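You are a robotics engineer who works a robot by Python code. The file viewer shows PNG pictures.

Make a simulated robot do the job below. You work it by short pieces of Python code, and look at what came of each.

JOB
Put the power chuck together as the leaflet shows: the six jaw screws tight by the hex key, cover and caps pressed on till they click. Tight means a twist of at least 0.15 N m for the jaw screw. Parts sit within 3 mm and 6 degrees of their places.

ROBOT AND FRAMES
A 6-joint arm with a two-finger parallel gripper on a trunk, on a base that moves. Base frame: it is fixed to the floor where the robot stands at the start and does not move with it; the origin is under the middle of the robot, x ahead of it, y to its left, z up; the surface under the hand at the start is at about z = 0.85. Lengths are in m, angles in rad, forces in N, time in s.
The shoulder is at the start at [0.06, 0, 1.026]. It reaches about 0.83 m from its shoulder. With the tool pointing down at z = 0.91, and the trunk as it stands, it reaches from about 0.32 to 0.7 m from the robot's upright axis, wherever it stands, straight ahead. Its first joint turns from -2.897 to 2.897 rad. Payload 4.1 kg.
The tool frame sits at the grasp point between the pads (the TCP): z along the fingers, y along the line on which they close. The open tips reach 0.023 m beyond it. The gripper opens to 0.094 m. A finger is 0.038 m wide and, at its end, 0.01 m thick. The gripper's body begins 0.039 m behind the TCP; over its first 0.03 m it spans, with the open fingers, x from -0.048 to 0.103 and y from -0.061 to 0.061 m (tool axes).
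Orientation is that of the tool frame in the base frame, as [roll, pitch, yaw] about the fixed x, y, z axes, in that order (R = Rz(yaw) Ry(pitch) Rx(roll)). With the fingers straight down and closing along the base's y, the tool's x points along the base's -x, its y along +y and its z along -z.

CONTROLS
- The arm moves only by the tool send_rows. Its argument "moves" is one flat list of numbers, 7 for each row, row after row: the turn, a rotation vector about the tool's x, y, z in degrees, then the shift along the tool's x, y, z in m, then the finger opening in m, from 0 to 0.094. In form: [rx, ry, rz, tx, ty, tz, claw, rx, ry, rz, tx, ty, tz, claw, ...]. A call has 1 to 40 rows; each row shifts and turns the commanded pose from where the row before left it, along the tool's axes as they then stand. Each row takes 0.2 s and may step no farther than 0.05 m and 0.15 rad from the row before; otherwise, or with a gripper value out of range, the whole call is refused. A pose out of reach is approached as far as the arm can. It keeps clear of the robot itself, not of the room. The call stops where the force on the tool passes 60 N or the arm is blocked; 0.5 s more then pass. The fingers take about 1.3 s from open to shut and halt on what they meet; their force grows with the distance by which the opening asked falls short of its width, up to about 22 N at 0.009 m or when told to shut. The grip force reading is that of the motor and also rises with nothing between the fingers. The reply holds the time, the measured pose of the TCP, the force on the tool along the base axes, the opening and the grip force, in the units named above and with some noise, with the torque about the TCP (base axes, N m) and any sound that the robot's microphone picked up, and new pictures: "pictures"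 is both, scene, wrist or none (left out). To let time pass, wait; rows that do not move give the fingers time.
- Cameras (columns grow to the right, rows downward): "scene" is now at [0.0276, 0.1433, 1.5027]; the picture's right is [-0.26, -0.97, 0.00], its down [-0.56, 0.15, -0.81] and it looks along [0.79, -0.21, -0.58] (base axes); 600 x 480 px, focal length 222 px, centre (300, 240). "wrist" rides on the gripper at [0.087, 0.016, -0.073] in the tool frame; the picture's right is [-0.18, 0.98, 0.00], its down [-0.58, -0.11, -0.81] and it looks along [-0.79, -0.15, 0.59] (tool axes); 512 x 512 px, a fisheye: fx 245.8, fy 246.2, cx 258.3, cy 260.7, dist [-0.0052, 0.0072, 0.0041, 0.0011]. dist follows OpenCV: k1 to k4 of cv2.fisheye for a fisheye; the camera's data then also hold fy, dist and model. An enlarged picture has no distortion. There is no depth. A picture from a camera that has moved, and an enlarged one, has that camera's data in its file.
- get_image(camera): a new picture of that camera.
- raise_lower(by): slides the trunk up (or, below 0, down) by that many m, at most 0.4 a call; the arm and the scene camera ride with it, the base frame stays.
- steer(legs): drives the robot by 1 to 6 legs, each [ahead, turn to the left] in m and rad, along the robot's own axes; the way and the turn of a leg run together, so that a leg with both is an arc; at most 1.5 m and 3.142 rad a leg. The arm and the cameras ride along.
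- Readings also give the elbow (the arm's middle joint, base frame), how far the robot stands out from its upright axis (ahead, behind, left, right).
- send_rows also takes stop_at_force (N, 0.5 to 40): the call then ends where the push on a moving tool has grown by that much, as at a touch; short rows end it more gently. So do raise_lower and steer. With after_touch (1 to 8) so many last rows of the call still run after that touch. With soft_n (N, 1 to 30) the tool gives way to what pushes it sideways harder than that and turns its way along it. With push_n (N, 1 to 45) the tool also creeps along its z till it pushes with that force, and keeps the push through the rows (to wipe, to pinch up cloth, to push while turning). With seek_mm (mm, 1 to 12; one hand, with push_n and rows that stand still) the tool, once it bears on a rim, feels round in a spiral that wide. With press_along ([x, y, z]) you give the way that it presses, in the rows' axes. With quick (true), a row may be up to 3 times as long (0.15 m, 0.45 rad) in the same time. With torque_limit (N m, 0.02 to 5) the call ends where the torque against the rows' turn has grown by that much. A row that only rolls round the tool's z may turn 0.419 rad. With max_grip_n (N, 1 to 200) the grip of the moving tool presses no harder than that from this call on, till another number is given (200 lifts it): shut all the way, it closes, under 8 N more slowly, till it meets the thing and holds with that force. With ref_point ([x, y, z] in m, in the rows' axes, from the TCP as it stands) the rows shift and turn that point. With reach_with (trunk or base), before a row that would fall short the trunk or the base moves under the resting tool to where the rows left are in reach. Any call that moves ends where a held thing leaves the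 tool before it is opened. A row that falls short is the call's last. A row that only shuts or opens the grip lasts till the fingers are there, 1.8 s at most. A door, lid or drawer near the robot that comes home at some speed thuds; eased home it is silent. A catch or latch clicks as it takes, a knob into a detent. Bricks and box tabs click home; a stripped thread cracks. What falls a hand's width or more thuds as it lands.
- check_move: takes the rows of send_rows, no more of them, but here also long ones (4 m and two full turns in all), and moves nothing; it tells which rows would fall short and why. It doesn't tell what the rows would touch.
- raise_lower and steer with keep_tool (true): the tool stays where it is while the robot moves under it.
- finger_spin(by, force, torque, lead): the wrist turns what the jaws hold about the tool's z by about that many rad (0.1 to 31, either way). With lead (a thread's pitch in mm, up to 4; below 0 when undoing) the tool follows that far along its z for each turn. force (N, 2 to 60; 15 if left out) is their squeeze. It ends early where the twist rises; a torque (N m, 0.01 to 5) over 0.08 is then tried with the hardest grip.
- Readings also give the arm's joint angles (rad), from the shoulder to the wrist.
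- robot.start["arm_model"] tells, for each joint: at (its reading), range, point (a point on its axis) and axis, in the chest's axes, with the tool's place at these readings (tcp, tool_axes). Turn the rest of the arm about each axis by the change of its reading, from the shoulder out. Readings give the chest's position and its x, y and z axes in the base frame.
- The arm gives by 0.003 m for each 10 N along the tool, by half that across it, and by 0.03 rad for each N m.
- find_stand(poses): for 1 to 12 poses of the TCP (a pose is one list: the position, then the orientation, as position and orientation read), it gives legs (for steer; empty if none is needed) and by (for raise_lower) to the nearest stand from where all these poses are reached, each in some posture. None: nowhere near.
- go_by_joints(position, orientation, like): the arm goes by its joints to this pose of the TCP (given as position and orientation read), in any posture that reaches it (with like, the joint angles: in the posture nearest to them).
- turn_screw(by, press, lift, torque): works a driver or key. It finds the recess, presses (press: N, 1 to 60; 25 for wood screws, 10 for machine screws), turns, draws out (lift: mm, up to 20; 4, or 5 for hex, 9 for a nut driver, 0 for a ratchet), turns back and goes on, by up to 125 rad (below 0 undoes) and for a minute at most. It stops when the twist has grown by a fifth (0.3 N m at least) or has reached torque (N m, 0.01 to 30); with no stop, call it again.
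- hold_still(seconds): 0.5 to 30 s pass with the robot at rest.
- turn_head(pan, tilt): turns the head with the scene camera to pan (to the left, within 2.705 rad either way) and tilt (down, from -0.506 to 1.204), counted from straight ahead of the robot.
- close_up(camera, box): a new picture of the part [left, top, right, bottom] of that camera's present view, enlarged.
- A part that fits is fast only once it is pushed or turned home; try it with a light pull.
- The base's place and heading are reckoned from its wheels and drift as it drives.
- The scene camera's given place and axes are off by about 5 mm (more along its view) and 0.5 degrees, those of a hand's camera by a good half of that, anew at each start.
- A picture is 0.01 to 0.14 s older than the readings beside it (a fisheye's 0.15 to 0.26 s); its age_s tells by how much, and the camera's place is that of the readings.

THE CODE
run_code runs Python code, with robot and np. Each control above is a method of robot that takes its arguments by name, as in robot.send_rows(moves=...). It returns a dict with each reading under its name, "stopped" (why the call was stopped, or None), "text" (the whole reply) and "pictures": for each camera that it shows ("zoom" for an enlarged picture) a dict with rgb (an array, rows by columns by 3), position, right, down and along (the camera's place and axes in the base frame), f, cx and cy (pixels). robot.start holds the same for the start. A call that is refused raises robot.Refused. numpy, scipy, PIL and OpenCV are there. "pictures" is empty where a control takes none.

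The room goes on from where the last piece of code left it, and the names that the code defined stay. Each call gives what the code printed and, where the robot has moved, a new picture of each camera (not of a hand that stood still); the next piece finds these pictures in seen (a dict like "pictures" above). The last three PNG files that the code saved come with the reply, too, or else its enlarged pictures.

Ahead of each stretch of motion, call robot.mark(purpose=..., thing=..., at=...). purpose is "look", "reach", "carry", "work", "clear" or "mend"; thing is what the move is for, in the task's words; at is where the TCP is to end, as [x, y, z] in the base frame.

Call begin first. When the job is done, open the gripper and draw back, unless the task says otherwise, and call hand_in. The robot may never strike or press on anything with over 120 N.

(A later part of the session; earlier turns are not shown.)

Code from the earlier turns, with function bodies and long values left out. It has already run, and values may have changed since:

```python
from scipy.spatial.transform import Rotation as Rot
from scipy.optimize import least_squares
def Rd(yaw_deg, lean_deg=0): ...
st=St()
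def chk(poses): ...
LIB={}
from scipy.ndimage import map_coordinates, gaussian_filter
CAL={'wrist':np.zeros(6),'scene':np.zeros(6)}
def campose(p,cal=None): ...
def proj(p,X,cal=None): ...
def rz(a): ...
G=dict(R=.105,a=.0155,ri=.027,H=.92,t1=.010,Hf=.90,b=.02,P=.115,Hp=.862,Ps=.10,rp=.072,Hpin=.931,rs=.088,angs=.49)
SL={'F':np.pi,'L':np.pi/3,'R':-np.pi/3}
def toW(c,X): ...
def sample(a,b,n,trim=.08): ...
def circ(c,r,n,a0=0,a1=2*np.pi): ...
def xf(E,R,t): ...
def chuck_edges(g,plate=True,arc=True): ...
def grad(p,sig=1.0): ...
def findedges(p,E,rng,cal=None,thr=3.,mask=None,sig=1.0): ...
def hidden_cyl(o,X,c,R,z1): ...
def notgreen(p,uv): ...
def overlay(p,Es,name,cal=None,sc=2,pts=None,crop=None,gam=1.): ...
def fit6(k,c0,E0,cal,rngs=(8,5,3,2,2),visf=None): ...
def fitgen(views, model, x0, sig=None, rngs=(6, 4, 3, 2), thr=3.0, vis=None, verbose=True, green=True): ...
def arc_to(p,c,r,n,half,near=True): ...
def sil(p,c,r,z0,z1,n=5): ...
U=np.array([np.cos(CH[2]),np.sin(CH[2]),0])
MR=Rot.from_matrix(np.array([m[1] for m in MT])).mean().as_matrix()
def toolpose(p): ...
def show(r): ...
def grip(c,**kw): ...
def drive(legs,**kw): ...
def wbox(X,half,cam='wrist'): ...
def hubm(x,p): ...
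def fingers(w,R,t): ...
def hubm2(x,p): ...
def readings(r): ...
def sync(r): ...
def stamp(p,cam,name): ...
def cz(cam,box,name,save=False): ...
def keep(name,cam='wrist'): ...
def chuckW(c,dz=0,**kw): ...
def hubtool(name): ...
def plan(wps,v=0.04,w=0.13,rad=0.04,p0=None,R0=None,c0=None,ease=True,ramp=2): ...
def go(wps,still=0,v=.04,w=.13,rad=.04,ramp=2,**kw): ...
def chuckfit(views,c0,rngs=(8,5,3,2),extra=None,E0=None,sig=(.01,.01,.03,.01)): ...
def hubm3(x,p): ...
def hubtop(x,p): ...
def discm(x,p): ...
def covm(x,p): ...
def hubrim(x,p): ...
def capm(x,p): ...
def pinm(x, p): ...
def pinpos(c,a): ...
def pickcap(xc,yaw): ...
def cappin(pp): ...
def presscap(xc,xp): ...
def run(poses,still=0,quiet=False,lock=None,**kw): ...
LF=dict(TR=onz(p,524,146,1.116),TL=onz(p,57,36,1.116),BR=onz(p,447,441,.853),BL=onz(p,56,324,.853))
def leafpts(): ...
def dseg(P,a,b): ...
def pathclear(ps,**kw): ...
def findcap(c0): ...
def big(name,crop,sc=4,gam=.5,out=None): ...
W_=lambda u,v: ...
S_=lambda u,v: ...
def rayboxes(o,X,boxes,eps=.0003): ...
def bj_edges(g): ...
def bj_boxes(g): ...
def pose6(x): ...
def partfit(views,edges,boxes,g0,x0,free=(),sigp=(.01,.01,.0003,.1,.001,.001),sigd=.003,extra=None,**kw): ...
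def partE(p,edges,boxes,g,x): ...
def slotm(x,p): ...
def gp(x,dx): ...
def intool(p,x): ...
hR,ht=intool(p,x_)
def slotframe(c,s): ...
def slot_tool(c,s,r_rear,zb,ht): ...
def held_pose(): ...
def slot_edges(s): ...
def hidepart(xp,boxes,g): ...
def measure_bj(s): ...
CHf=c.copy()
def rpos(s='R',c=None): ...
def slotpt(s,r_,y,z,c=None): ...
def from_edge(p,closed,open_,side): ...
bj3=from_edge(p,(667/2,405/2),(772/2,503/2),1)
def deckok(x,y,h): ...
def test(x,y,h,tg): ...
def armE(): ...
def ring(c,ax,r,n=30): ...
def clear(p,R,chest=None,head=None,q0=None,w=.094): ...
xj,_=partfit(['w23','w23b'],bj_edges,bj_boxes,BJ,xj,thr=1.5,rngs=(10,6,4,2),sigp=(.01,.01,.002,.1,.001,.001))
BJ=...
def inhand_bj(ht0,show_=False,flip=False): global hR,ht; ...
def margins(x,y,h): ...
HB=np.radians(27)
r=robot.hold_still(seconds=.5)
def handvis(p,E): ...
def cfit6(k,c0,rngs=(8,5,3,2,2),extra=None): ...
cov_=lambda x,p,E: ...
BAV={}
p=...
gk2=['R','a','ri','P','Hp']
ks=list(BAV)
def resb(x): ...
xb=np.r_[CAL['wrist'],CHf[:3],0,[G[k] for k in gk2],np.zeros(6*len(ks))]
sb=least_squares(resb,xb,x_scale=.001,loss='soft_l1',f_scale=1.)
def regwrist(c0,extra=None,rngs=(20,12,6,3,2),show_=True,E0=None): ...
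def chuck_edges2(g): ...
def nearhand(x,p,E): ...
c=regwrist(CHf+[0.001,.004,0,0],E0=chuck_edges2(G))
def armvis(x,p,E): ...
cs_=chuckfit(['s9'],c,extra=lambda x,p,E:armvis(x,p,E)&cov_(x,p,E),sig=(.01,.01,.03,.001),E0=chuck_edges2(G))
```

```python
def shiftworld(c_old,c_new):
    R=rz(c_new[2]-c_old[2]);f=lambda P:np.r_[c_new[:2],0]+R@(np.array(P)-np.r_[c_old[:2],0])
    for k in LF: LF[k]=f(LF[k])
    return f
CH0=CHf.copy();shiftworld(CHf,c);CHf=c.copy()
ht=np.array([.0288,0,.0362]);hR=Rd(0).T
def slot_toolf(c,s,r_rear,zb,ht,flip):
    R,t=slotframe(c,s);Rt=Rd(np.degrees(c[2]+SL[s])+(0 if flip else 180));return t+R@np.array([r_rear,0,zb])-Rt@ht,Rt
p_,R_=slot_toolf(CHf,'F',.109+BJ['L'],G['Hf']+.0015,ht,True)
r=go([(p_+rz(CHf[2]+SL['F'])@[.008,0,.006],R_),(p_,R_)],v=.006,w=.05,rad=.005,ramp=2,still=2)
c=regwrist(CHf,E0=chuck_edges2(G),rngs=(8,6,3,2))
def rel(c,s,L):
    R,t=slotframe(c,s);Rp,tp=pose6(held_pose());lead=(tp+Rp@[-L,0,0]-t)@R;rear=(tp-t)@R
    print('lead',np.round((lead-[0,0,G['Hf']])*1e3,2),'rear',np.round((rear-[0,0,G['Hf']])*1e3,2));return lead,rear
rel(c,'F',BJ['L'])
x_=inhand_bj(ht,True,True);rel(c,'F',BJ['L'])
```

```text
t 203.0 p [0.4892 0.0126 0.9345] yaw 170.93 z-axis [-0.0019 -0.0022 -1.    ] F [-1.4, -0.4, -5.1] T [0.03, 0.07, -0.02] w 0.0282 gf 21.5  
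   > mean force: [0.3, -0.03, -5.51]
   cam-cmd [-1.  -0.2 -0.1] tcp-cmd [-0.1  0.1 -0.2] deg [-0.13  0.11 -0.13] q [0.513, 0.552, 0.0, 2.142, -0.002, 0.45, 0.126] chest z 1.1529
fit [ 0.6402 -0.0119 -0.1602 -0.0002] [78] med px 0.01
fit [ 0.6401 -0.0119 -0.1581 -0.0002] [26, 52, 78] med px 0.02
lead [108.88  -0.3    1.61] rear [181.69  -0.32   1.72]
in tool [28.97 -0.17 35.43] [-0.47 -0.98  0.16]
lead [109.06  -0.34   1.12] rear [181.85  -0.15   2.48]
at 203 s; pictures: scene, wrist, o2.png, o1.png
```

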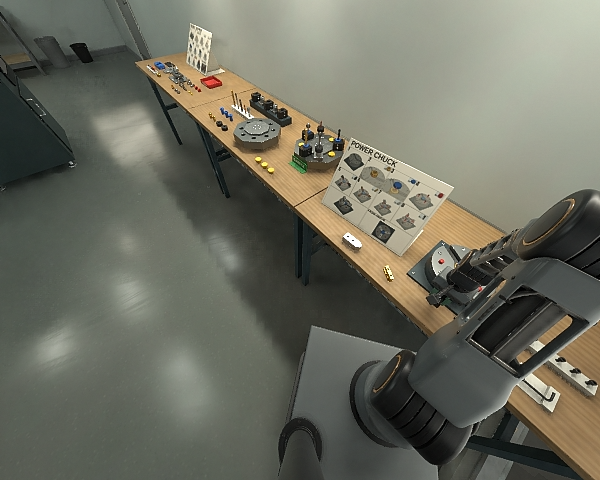

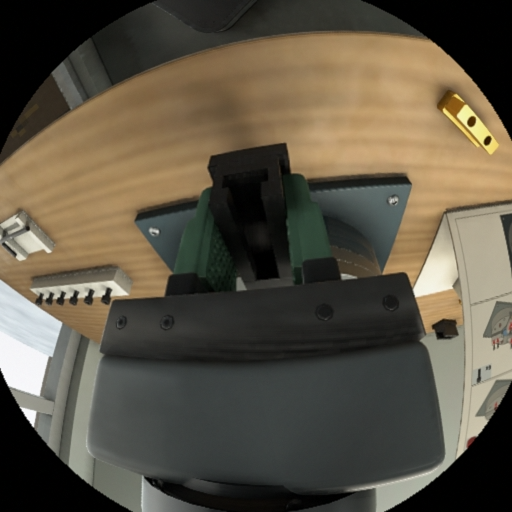

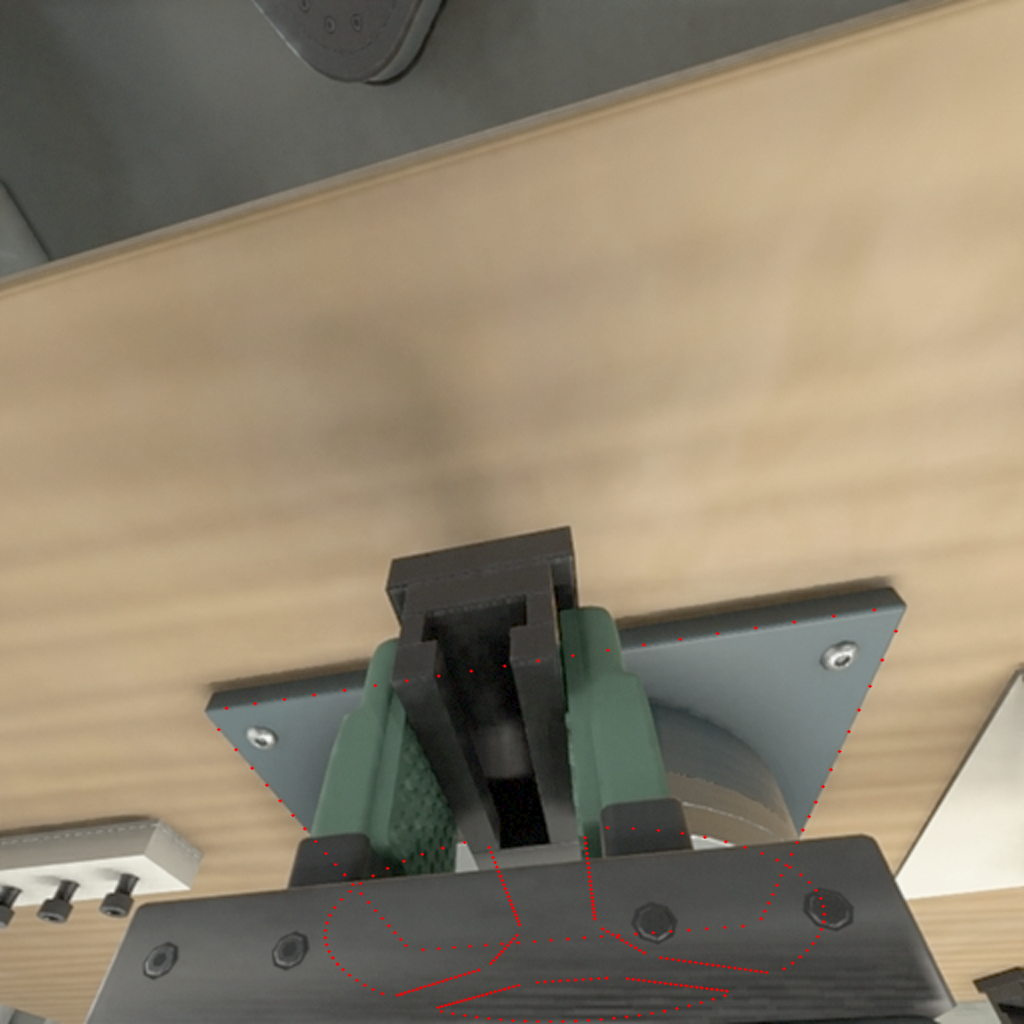

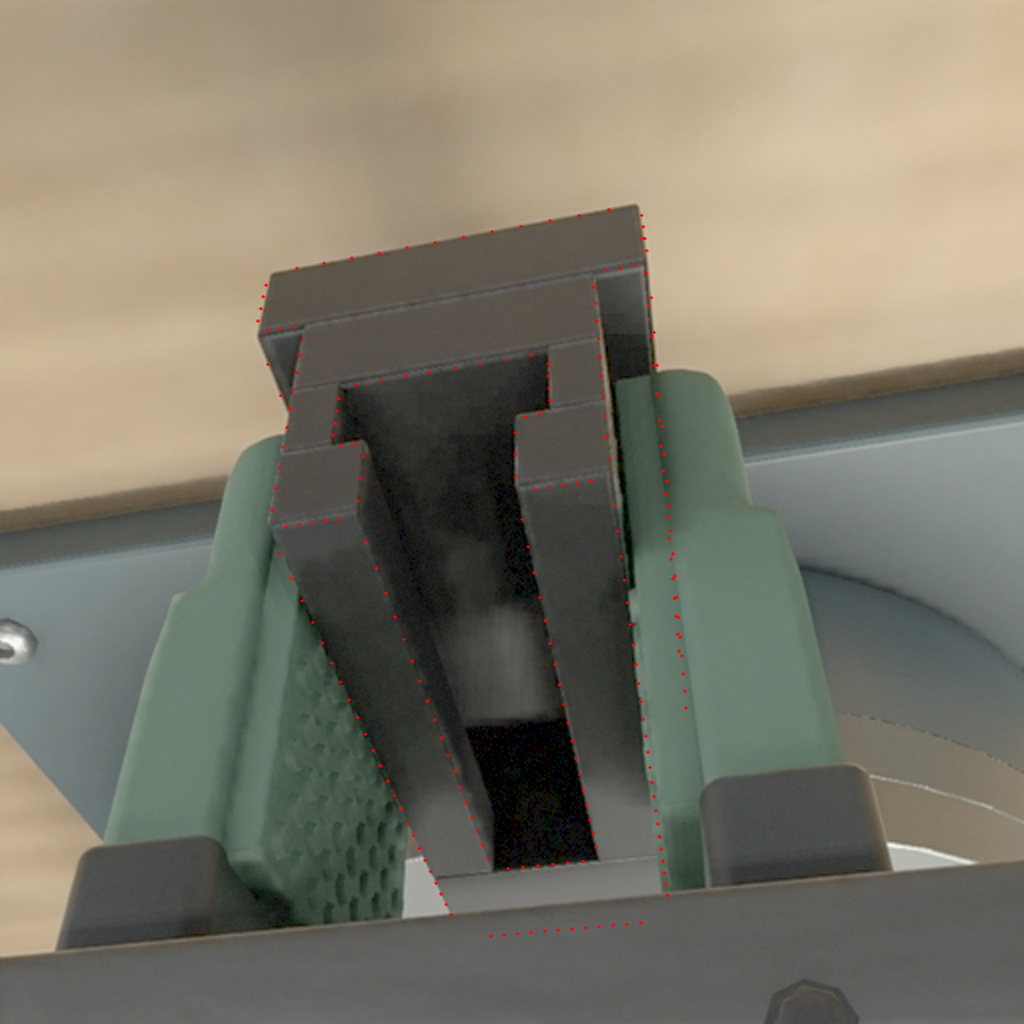

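```python
CHf=c.copy();Rs,ts=slotframe(CHf,'F')
def pitchR(Rs,deg): return Rot.from_rotvec(Rs[:,1]*np.radians(deg)).as_matrix()
def enter(Rs,gap,dy,dz_hi,R_,depth,stop=9,drop=.0022):
    a=st.cp+Rs@[-.001,dy,0]+[0,0,dz_hi];b=a+Rs@[-gap,0,0];c_=b+Rs@[-.001,0,0]+[0,0,-drop];d=c_+Rs@[-.004,0,0];e=d+Rs@[-(depth-.005),0,0]+[0,0,.0006]
    ps=[(a,R_,0.)]+plan([(b,)],p0=a,R0=R_,v=.0015,ramp=0)+[(b,R_,0.)]+plan([(c_,)],p0=b,R0=R_,v=.0005,ramp=0)+plan([(d,)],p0=c_,R0=R_,v=.001,ramp=0)+plan([(e,)],p0=d,R0=R_,v=.0018,ramp=0)
    return run(ps,stop_at_force=stop,still=2)
robot.mark(purpose='work',thing='base jaw',at=list(st.cp+Rs@[-.027,0,0]))
r=enter(Rs,.0052,.0003,0,pitchR(Rs,.5)@st.cR,.0205)
print(rpos('F'));lead,rear=rel(CHf,'F',BJ['L'])
```

```text
t 208.4 p [0.5155 0.0081 0.9329] yaw 171.00 z-axis [ 0.0069 -0.002  -1.    ] F [-1.7, 1.0, -6.2] T [0.01, 0.09, -0.01] w 0.0282 gf 21.2  
   > mean force: [-0.32, 0.08, -6.64]
   cam-cmd [-0.5 -0.2  0.2] tcp-cmd [-0.1  0.5  0.9] deg [ 0.    0.07 -0.02] q [0.522, 0.6, 0.0, 2.049, -0.002, 0.483, 0.115] chest z 1.1529
[ 0.1265 -0.0002  0.9336]
lead [82.04 -0.16 -0.1 ] rear [154.85   0.13   0.63]
at 208 s; pictures: scene, wrist
```

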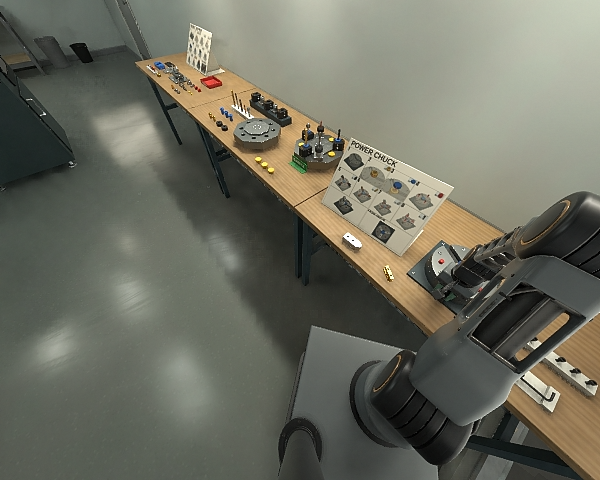

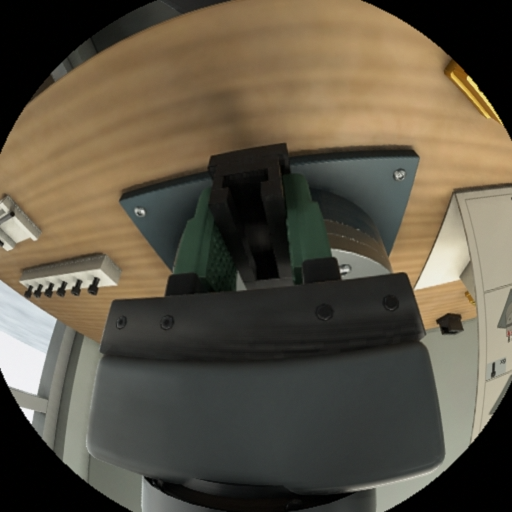

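```python
def release_push(s,flip,lean=0,r0=.182,zp=.9305):
    r=run(plan([(st.cp+[0,0,-.0022],)],v=.0008,ramp=0)+[(st.cp+[0,0,-.0022],st.cR,.037)],quiet=True);r=grip(.037,quiet=True)
    sync(r);st.claw=.037
    Rt=Rd(np.degrees(CHf[2]+SL[s])+(0 if flip else 180));Rl=pitchR(slotframe(CHf,s)[0],-lean)@Rt
    robot.mark(purpose='work',thing='base jaw',at=list(slotpt(s,.122,0,zp)))
    ps=plan([(slotpt(s,r0,0,.934),Rl,.037)],v=.015,w=.09,ramp=1)+[(slotpt(s,r0,0,zp),Rl,.004)]*2
    if lean: pathclear(ps)
    r=run(ps,quiet=True);r=grip(.004,quiet=True)
    r=run(plan([(slotpt(s,.117+(r0-.182),0,zp),)],v=.004,ramp=1),stop_at_force=8)
    print(rpos(s));return r
r=release_push('F',True)
```

```text
t 216.5 p [0.5197 0.0073 0.9305] yaw 170.98 z-axis [ 0.0002  0.0008 -1.    ] F [-2.2, 0.0, 0.6] T [-0.03, -0.03, -0.01] w 0.004 gf 0.1 STOP: stopped in row 18: the force on the tool changed by as much as was asked; the commanded pose now lies on the row's line, as far along as the tool got
   cam-cmd [-4.4  0.9  0.9] tcp-cmd [-5.1  1.7 -0.1] deg [0.03 0.02 0.04] q [0.525, 0.62, 0.0, 2.025, 0.003, 0.497, 0.11] chest z 1.1529
[ 0.1219 -0.0005  0.9311]
at 217 s; pictures: scene, wrist
```

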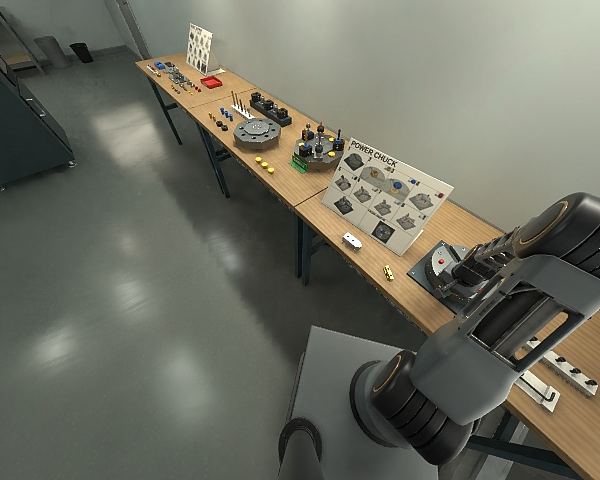

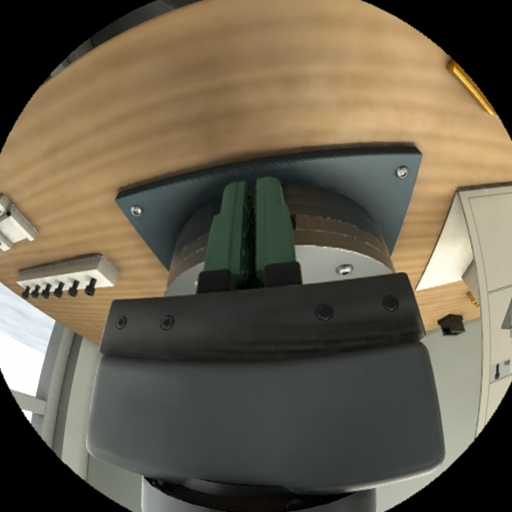

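```python
fW=lambda P:np.r_[CHf[:2],0]+rz(CHf[2]-CH0[2])@(np.array(P)-np.r_[CH0[:2],0])
bj3n=bj3.copy();bj3n[:3]=fW(bj3[:3]);g3=gp(bj3n,-.030);y3=np.degrees(bj3n[3])%360
robot.mark(purpose='clear',thing='base jaw',at=[.55,-.09,1.0])
r=go([(slotpt('F',.131,0,.932),None,.004),(slotpt('F',.133,-0.005,.985),None,.02),([.55,-.09,1.0],Rd(195),.046)],v=.03,rad=.012,still=2)
o=np.array(r['robot x, y, heading']);dv=np.array([np.cos(o[2]),np.sin(o[2]),0])
for d in (0,.1,.2,.25,.3,.35): print(d,clear(st.cp+d*dv,st.cR,chest=np.array(r['chest position'])+d*dv,w=.046)[:2])
e=o[:2]+.35*dv[:2];print(e,margins(e[0]-.003,e[1]-.004,o[2]) if False else deckok(e[0],e[1],o[2]))
p=cz('wrist',[230,130,430,300],'w26');xF=np.r_[slotpt('F',.1025,0,G['Hf']),CHf[2]+SL['F'],0,0]
xF,_=partfit(['w26'],bj_edges,bj_boxes,BJ,xF,thr=1.5,rngs=(8,6,4,2),sigp=(.01,.01,.0005,.02,.001,.001),extra=lambda x,p,E:E[:,2]>.921)
c=chuckfit(['w26'],CHf,extra=hidepart(xF,bj_boxes,BJ),rngs=(8,6,3,2));R,t=slotframe(c,'F');print('F rear',(xF[:3]-t)@R)
overlay(p,[partE(p,bj_edges,bj_boxes,BJ,xF),chuckW(c,c[3])],'o1',gam=.6)
```

```text
t 218.9 p [ 0.5506 -0.0897  1.0001] yaw 195.08 z-axis [-0.0041  0.0044 -1.    ] F [-0.5, 0.1, 0.1] T [-0.01, 0.02, -0.02] w 0.0484 gf 0.1  
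   > mean force: [0.17, 0.03, -0.15]
   cam-cmd [ 1.5 -0.5  0.2] tcp-cmd [1.2 1.8 0.4] deg [0.25 0.23 0.08] q [0.738, 0.553, 0.0, 1.84, 0.005, 0.754, -0.529] chest z 1.1529
0 (0.23, 'hand')
0.1 (0.156, 'hand')
0.2 (0.103, 'hand')
0.25 (0.09, 'hand')
0.3 (0.08, 'hand')
0.35 (0.086, 'cam')
[0.3762 0.1582] (np.float64(0.038), np.float64(0.039), -0.134)
fit [ 0.5384  0.0034  0.8967  2.9861 -0.     -0.0001] [111] med px 0.23
fit [ 0.6389 -0.0127 -0.1592  0.0007] [97] med px 0.27
F rear [0.1019 0.     0.896 ]
at 219 s; pictures: scene, wrist, o1.png
```

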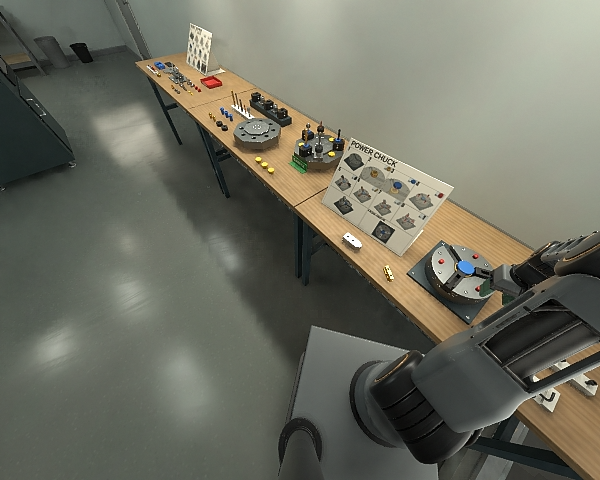

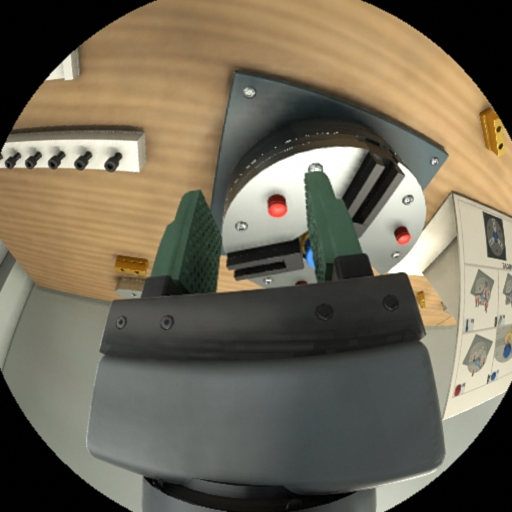

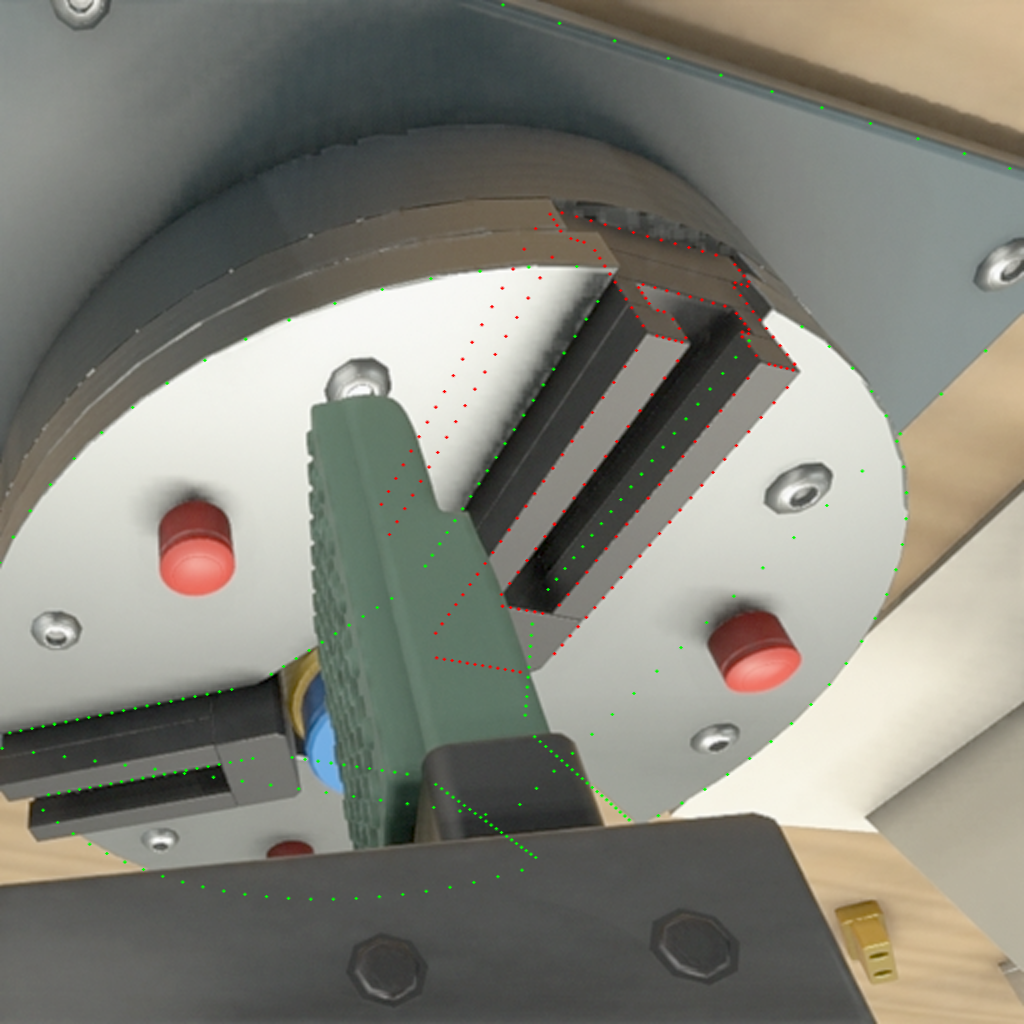

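```python
cz('wrist',[470,95,512,170],'w26tn');cz('wrist',[55,125,155,190],'w26rack');cz('scene',[375,255,410,290],'s10tn');cz('scene',[335,222,372,259],'s10tj')
CHB=c.copy()
robot.mark(purpose='reach',thing='base jaw',at=[*g3,.887])
r=drive([[.35,0]])
r=robot.hold_still(seconds=.5);sync(r)
p=cz('scene',wbox(np.r_[CHf[:2],.91],55,'scene'),'s11')
cs_=chuckfit(['s11'],CHf,extra=lambda x,p,E:armvis(x,p,E)&cov_(x,p,E),sig=(.01,.01,.03,.001),E0=chuck_edges2(G),rngs=(12,8,5,3,2))
overlay(p,chuckW(cs_,cs_[3]),'o1')
```

```text
t 221.3 p [0.8585 0.075  1.0013] yaw 195.69 z-axis [-0.0031  0.0051 -1.    ] F [0.0, 0.5, 0.0] T [0.0, -0.02, -0.02] w 0.0452 gf 0.0  
[0.3705, 0.1577, 0.492] [0.3704, 0.158, 1.1538] [-0.583, 0.007]
fit [ 0.6399 -0.0152 -0.1581 -0.0002] [5] med px 0.08
at 222 s; pictures: scene, wrist, o1.png
```

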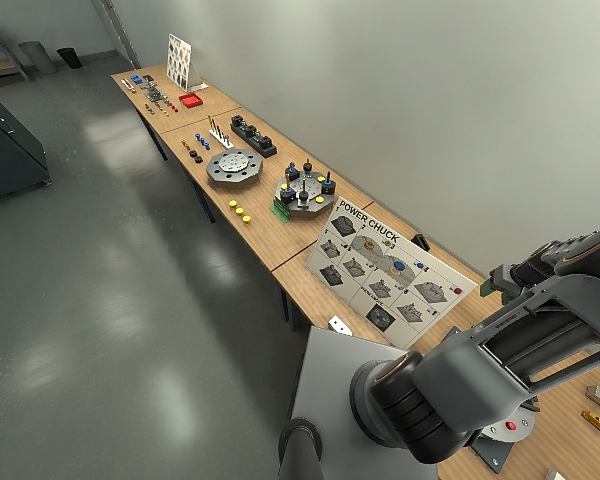

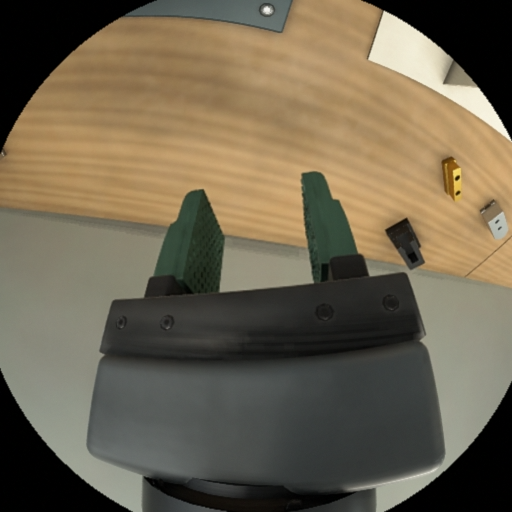

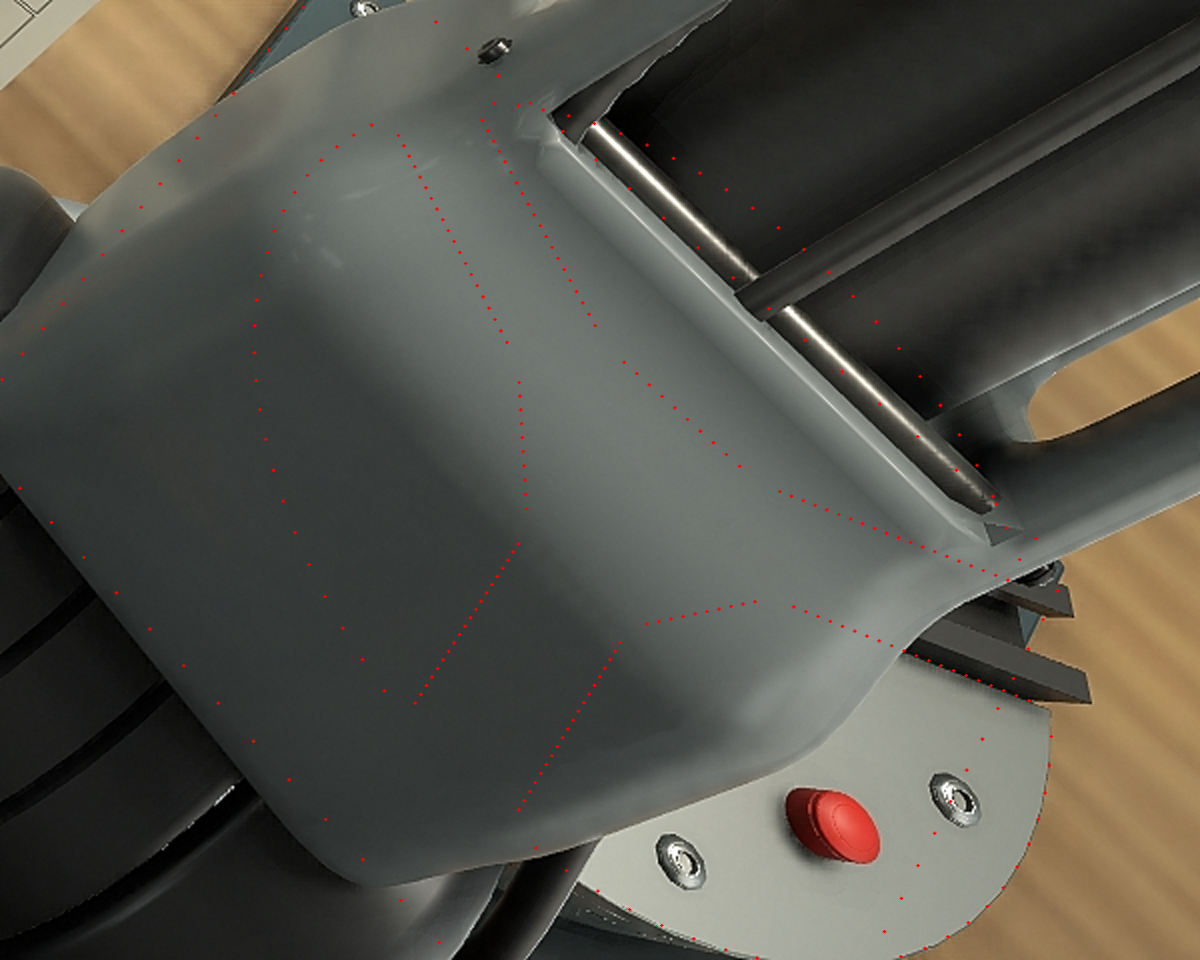

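```python
p=cz('scene',[295,190,495,350],'s12');overlay(p,np.vstack([sample(LF[a],LF[b],20,0) for a,b in (('TL','TR'),('TR','BR'),('BR','BL'),('BL','TL'))]),'o1')
p=cz('wrist',[365,200,445,285],'w27')
bj3n,_=partfit(['w27'],bj_edges,bj_boxes,BJ,bj3n,thr=1.5,rngs=(20,12,6,3,2),sigp=(.01,.01,.001,.1,.001,.001))
g3=gp(bj3n,-.030);y3=np.degrees(bj3n[3])%360
ps=plan([([.94,.20,.98],Rd(215),.046),([*g3,.945],Rd(y3),.046)],rad=.05,v=.03);pathclear(ps);print(clear(np.array([*g3,.887]),Rd(y3),w=.044), g3@U[:2]);chk(ps)
```

```text
fit [ 0.9769  0.2793  0.8496 -2.2687  0.0004 -0.0001] [67] med px 0.28
min clearance (0.064, 'cam') ik err 0.0 end q [ 0.29  1.03  0.    1.14  0.    0.97 -0.67]
(0.054, 'elbow', 0.0, array([ 0.2913,  1.1519,  0.    ,  1.099 ,  0.    ,  0.8906, -0.6731])) 0.9333929539192884
every row is in reach
at 222 s; pictures: scene, wrist, o1.png
```

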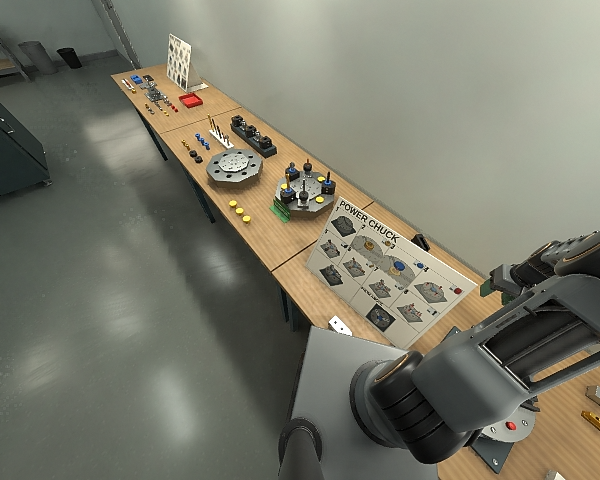

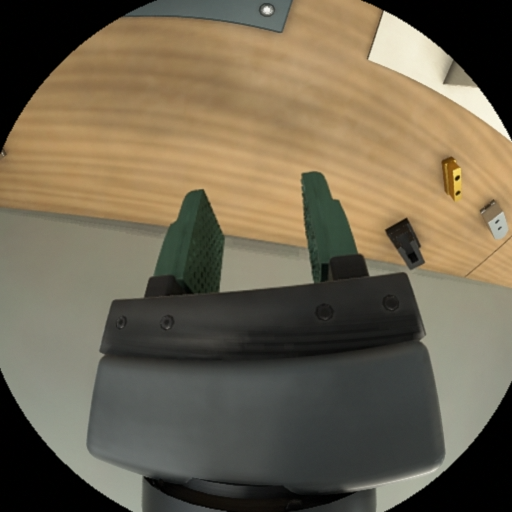

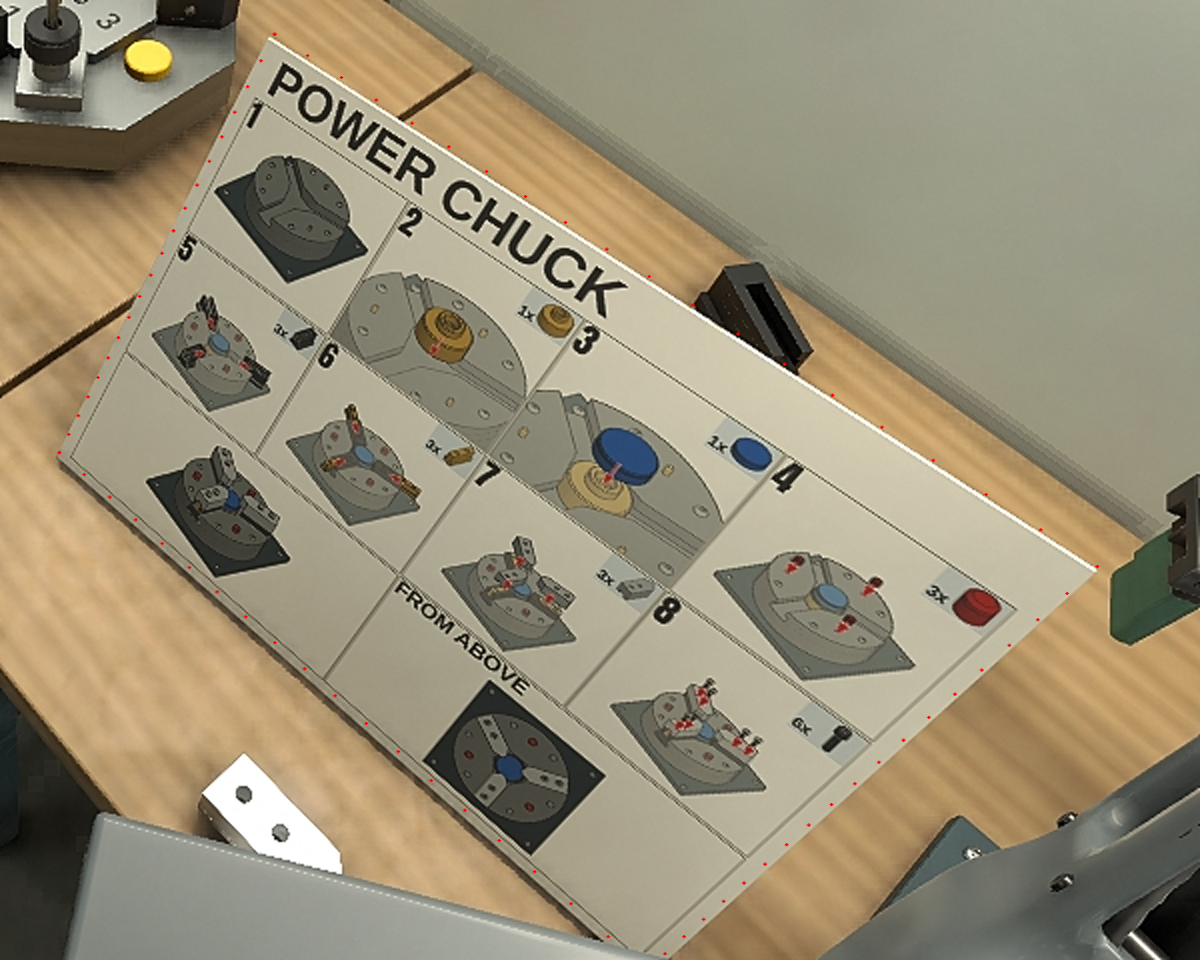

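```python
cz('scene',[361,300,401,336],'above');cz('scene',[313,260,350,290],'final')
r=run(ps,still=2)
p=cz('wrist',wbox([*g3,.875],75),'w24');keep('W28')
bj3n,_=partfit(['w24'],bj_edges,bj_boxes,BJ,bj3n,thr=1.5,rngs=(20,12,6,3,2),sigp=(.01,.01,.001,.1,.001,.001))
g3=gp(bj3n,-.031);y3=np.degrees(bj3n[3])%360
cz('wrist',[400,100,512,260],'w28tj')
assert abs(bj3n[2]-.8503)<.002
r=go([([*g3,.92],Rd(y3),.046),([*g3,bj3n[2]+.0367],None,.044)],v=.012,quiet=True,stop_at_force=12)
r=grip(0.,quiet=True);r=grip(0.,still=1)
robot.mark(purpose='carry',thing='base jaw',at=list(slotpt('L',.15,0,.933)))
r=go([(st.cp+[0,0,.008],)],v=.002,ramp=1,still=2)
x_=inhand_bj([.031,0,.0366],True,True)
```

```text
t 224.6 p [0.9968 0.301  0.9438] yaw 229.92 z-axis [ 0.0014  0.0011 -1.    ] F [0.9, 0.5, -0.8] T [-0.01, 0.0, -0.02] w 0.0452 gf 0.1  
   > mean force: [0.21, 0.56, -0.48]
   cam-cmd [ 0.7 -2.  -2. ] tcp-cmd [ 1.2 -2.4 -1.9] deg [ 0.07 -0.08 -0.09] q [0.291, 1.033, 0.0, 1.14, 0.0, 0.969, -0.675] chest z 1.1538
fit [ 0.9752  0.2781  0.8506 -2.2695  0.027  -0.0001] [87] med px 0.26
t 228.8 p [0.995  0.3021 0.8881] yaw 229.98 z-axis [ 0.0019 -0.0012 -1.    ] F [0.7, 0.9, -0.5] T [-0.1, 0.02, 0.04] w 0.0279 gf 21.8  
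   > mean force: [-0.46, 0.59, 0.22]
   cam-cmd [-1.3  0.7  0.3] tcp-cmd [0.1 0.  1.5] deg [-0.04 -0.08  0.02] q [0.286, 1.141, 0.0, 1.112, 0.0, 0.888, -0.672] chest z 1.1538
t 230.4 p [0.995  0.3021 0.8961] yaw 229.94 z-axis [-0.0008  0.0008 -1.    ] F [-0.9, -0.3, -5.7] T [0.0, 0.01, -0.03] w 0.0279 gf 21.8  
   > mean force: [-0.34, 0.17, -6.05]
   cam-cmd [-0.   1.7 -1.1] tcp-cmd [0.8 0.3 0.2] deg [ 0.07  0.07 -0.02] q [0.286, 1.129, 0.0, 1.112, 0.0, 0.902, -0.67] chest z 1.1538
in tool [31.78 -0.16 38.19] [-0.57  0.04  0.22]
at 230 s; pictures: scene, wrist, o1.png
```

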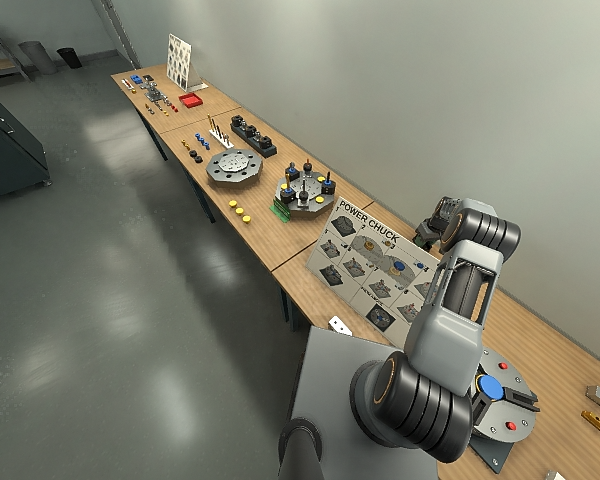

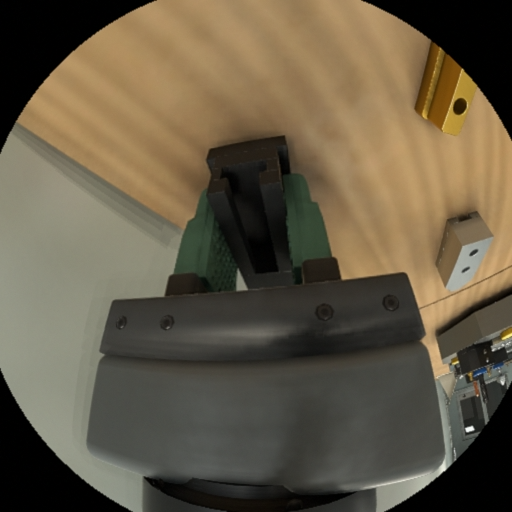

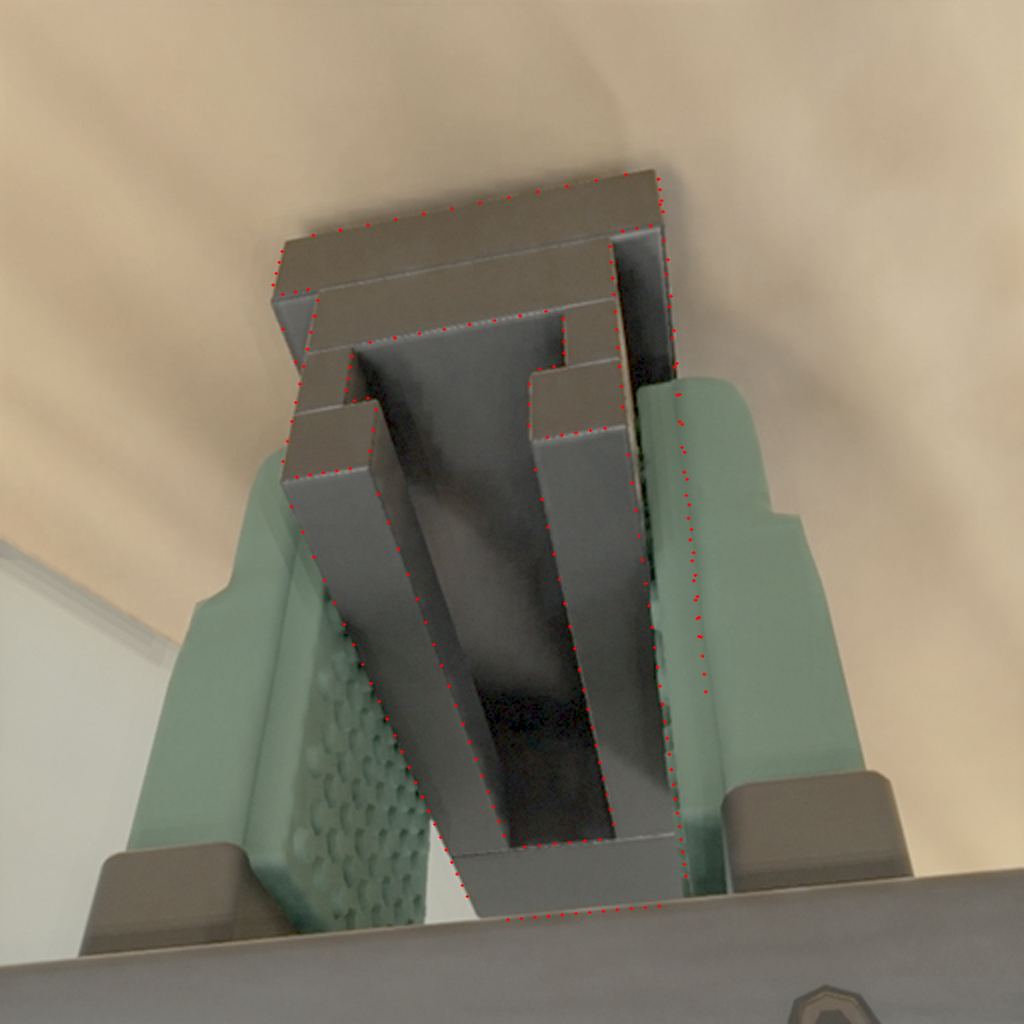

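```python
ht=np.array([.0317,-.0001,.0381]);hR=Rd(0).T
pL,RL=slot_toolf(CHf,'L',.110+BJ['L'],G['Hf']+.0015,ht,True);Rs,ts=slotframe(CHf,'L')
pre=pL+Rs@[.004,-.03,.003]
ps=plan([([.975,.26,.915],Rd(225)),([.91,.12,.93],Rd(175)),([.84,.07,.938],Rd(95)),(pre+Rs@[.012,-.02,.002],RL),(pre,RL)],v=.012,w=.085,rad=.03,ramp=3);print(len(ps));pathclear(ps);print(clear(pL,RL,w=.03))
r=run(ps,still=2)
x_=inhand_bj(ht,False,True);ht=np.array([.0317,-.0001,.0381]);hR=Rd(0).T
c=regwrist(CHf,E0=chuck_edges2(G),rngs=(14,8,6,3,2))
```

```text
48
min clearance (0.031, 'fore') ik err 0.0 end q [ 0.77  0.5   0.    2.22 -0.    0.41  1.97]
(0.014, 'hand', 0.0, array([ 0.745 ,  0.4632,  0.    ,  2.3261, -0.0001,  0.3522,  1.9987]))
t 240.9 p [0.7601 0.0893 0.9394] yaw 51.18 z-axis [-0.0051  0.0034 -1.    ] F [-0.9, 0.6, -4.8] T [0.05, -0.02, -0.03] w 0.0279 gf 21.9  
   > mean force: [-0.01, 0.35, -5.41]
   cam-cmd [-1.8 -0.4  0.4] tcp-cmd [-1.4 -0.7  0.2] deg [0.19 0.29 0.24] q [0.766, 0.499, 0.0, 2.224, 0.002, 0.424, 1.967] chest z 1.1538
in tool [31.85 -0.22 38.04] [-0.4   0.11  0.2 ]
fit [ 0.641  -0.01   -0.1524  0.001 ] [78] med px 0.02
fit [ 0.6411 -0.0098 -0.1534  0.0011] [39, 29, 77] med px 0.01
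at 241 s; pictures: scene, wrist, o2.png
```

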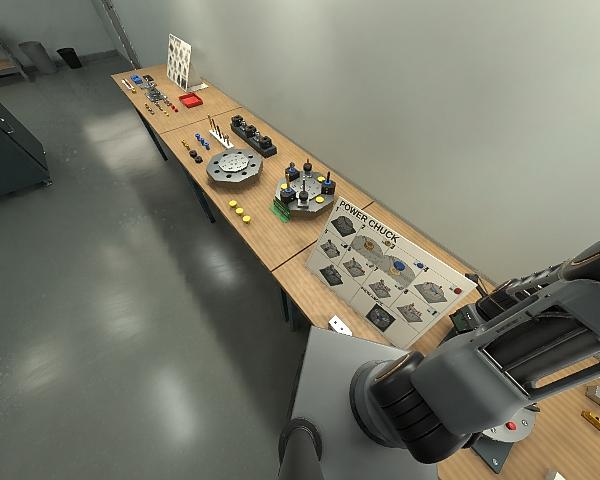

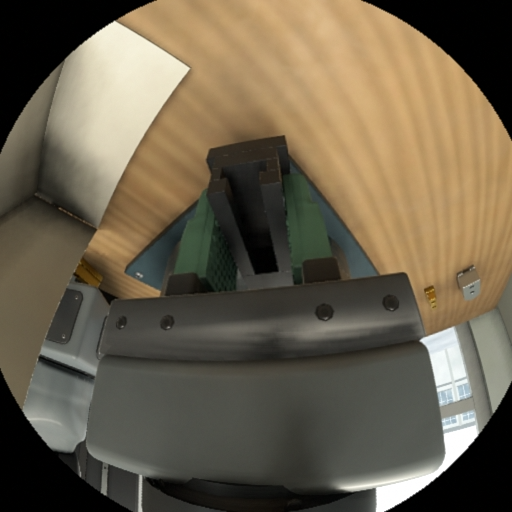

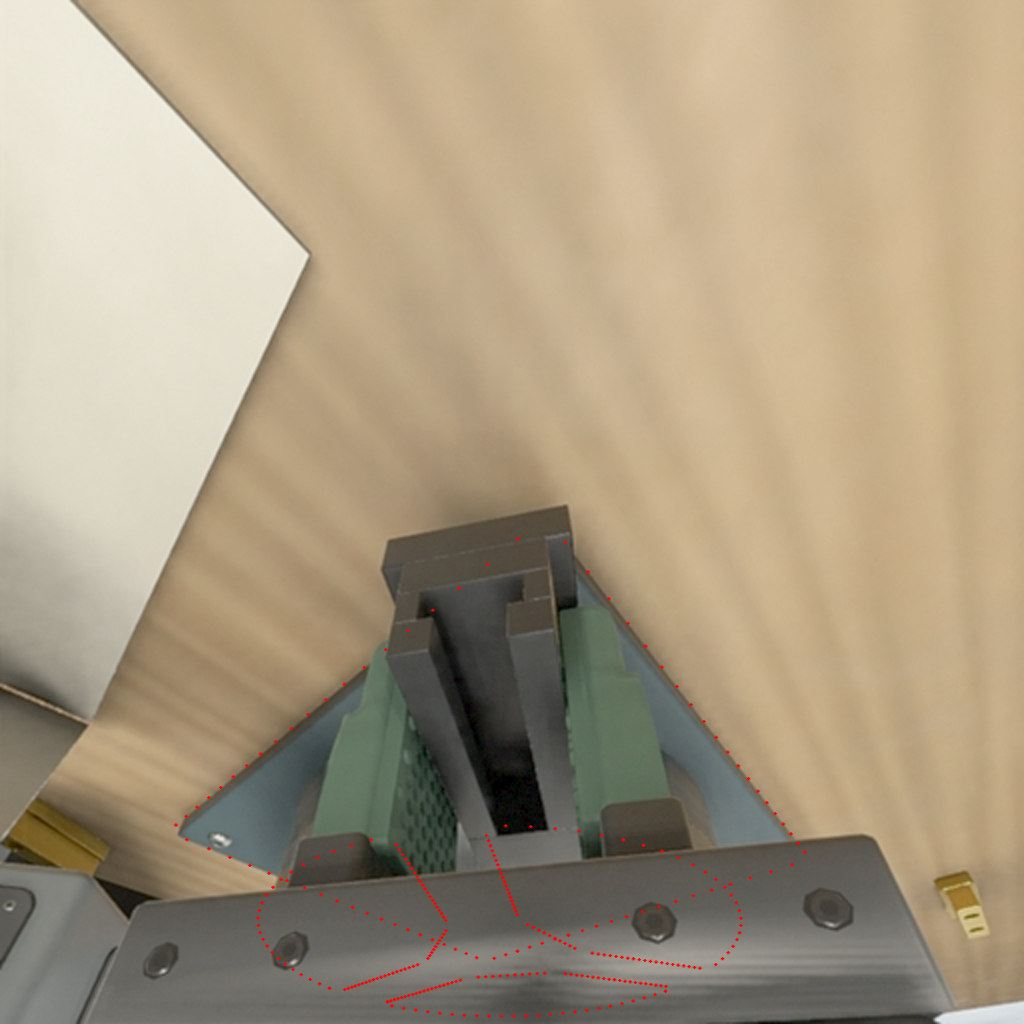

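```python
def chuck_full(x,p):
    o=np.array(p['position']);R=rz(x[2]);t=np.r_[x[:2],x[3]];ol=(o-np.r_[CHf[:2],0])@rz(CHf[2]);P=G['P'];E=[chuck_edges(G,plate=False)]
    for k in range(4):
        Rk=rz(k*np.pi/2);E.append(xf(sample([P,-P,G['Hp']],[P,P,G['Hp']],50,.02),Rk,0))
        if (ol@Rk)[0]>P+.01: E.append(xf(sample([P+.0003,-P,.8506],[P+.0003,P,.8506],50,.02),Rk,0))
    pl=dict(position=ol);E.append(sil(pl,[0,0],G['R']-.0002,G['Hp']+.003,G['H']-.003,14))
    return xf(np.vstack(E),R,t)
def reg2(views,c0,extra=None,grid=.008,rngs=(4,3,2),sig=(.01,.01,.01,.0015)):
    def vis(x,p,E):
        o=campose(p)[0];m=~hidden_cyl(o,E[:,:3],x,G['R']-.001,G['H']+x[3]-.004)&cov_(x,p,E)
        if p['cam']=='wrist': m&=handvis(p,E)&nearhand(x,p,E)
        return m if extra is None else m&extra(x,p,E)
    c0=np.array(c0,float)
    if grid:
        p=LIB[views[0]];E=chuck_full(c0,p);m=vis(c0,p,E)&(notgreen(p,proj(p,E[:,:3])) if p['cam']=='wrist' else True);E=E[m];gx,gy=grad(p,1.5)
        uv=proj(p,E[:,:3]);t=proj(p,E[:,:3]+1e-4*E[:,3:6])-uv;t/=np.linalg.norm(t,axis=1)[:,None];n=np.c_[-t[:,1],t[:,0]];best=(-1,None)
        for dx in np.arange(-grid,grid+1e-6,.0007):
            for dy in np.arange(-grid,grid+1e-6,.0007):
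                q=proj(p,E[:,:3]+[dx,dy,0]);co=[q[:,1]-.5,q[:,0]-.5]
                s_=np.sqrt(np.sqrt(sum((map_coordinates(gx[c],co,order=1)*n[:,0]+map_coordinates(gy[c],co,order=1)*n[:,1])**2 for c in range(3)))).sum()
                if s_>best[0]: best=(s_,[dx,dy,0,0])
        c0=c0+best[1]
    return fitgen(views,chuck_full,c0,sig=sig,rngs=rngs,vis=vis,thr=2.)
c=reg2(['rC','rA','rB'],CHf)
overlay(LIB['rA'],chuck_full(c,LIB['rA']),'o1',gam=.6);overlay(LIB['rB'],chuck_full(c,LIB['rB']),'o2',gam=.6)
```

```text
fit [ 0.6369 -0.0146 -0.1531 -0.0008] [89, 51, 35] med px 0.03
at 241 s; pictures: o1.png, o2.png
```

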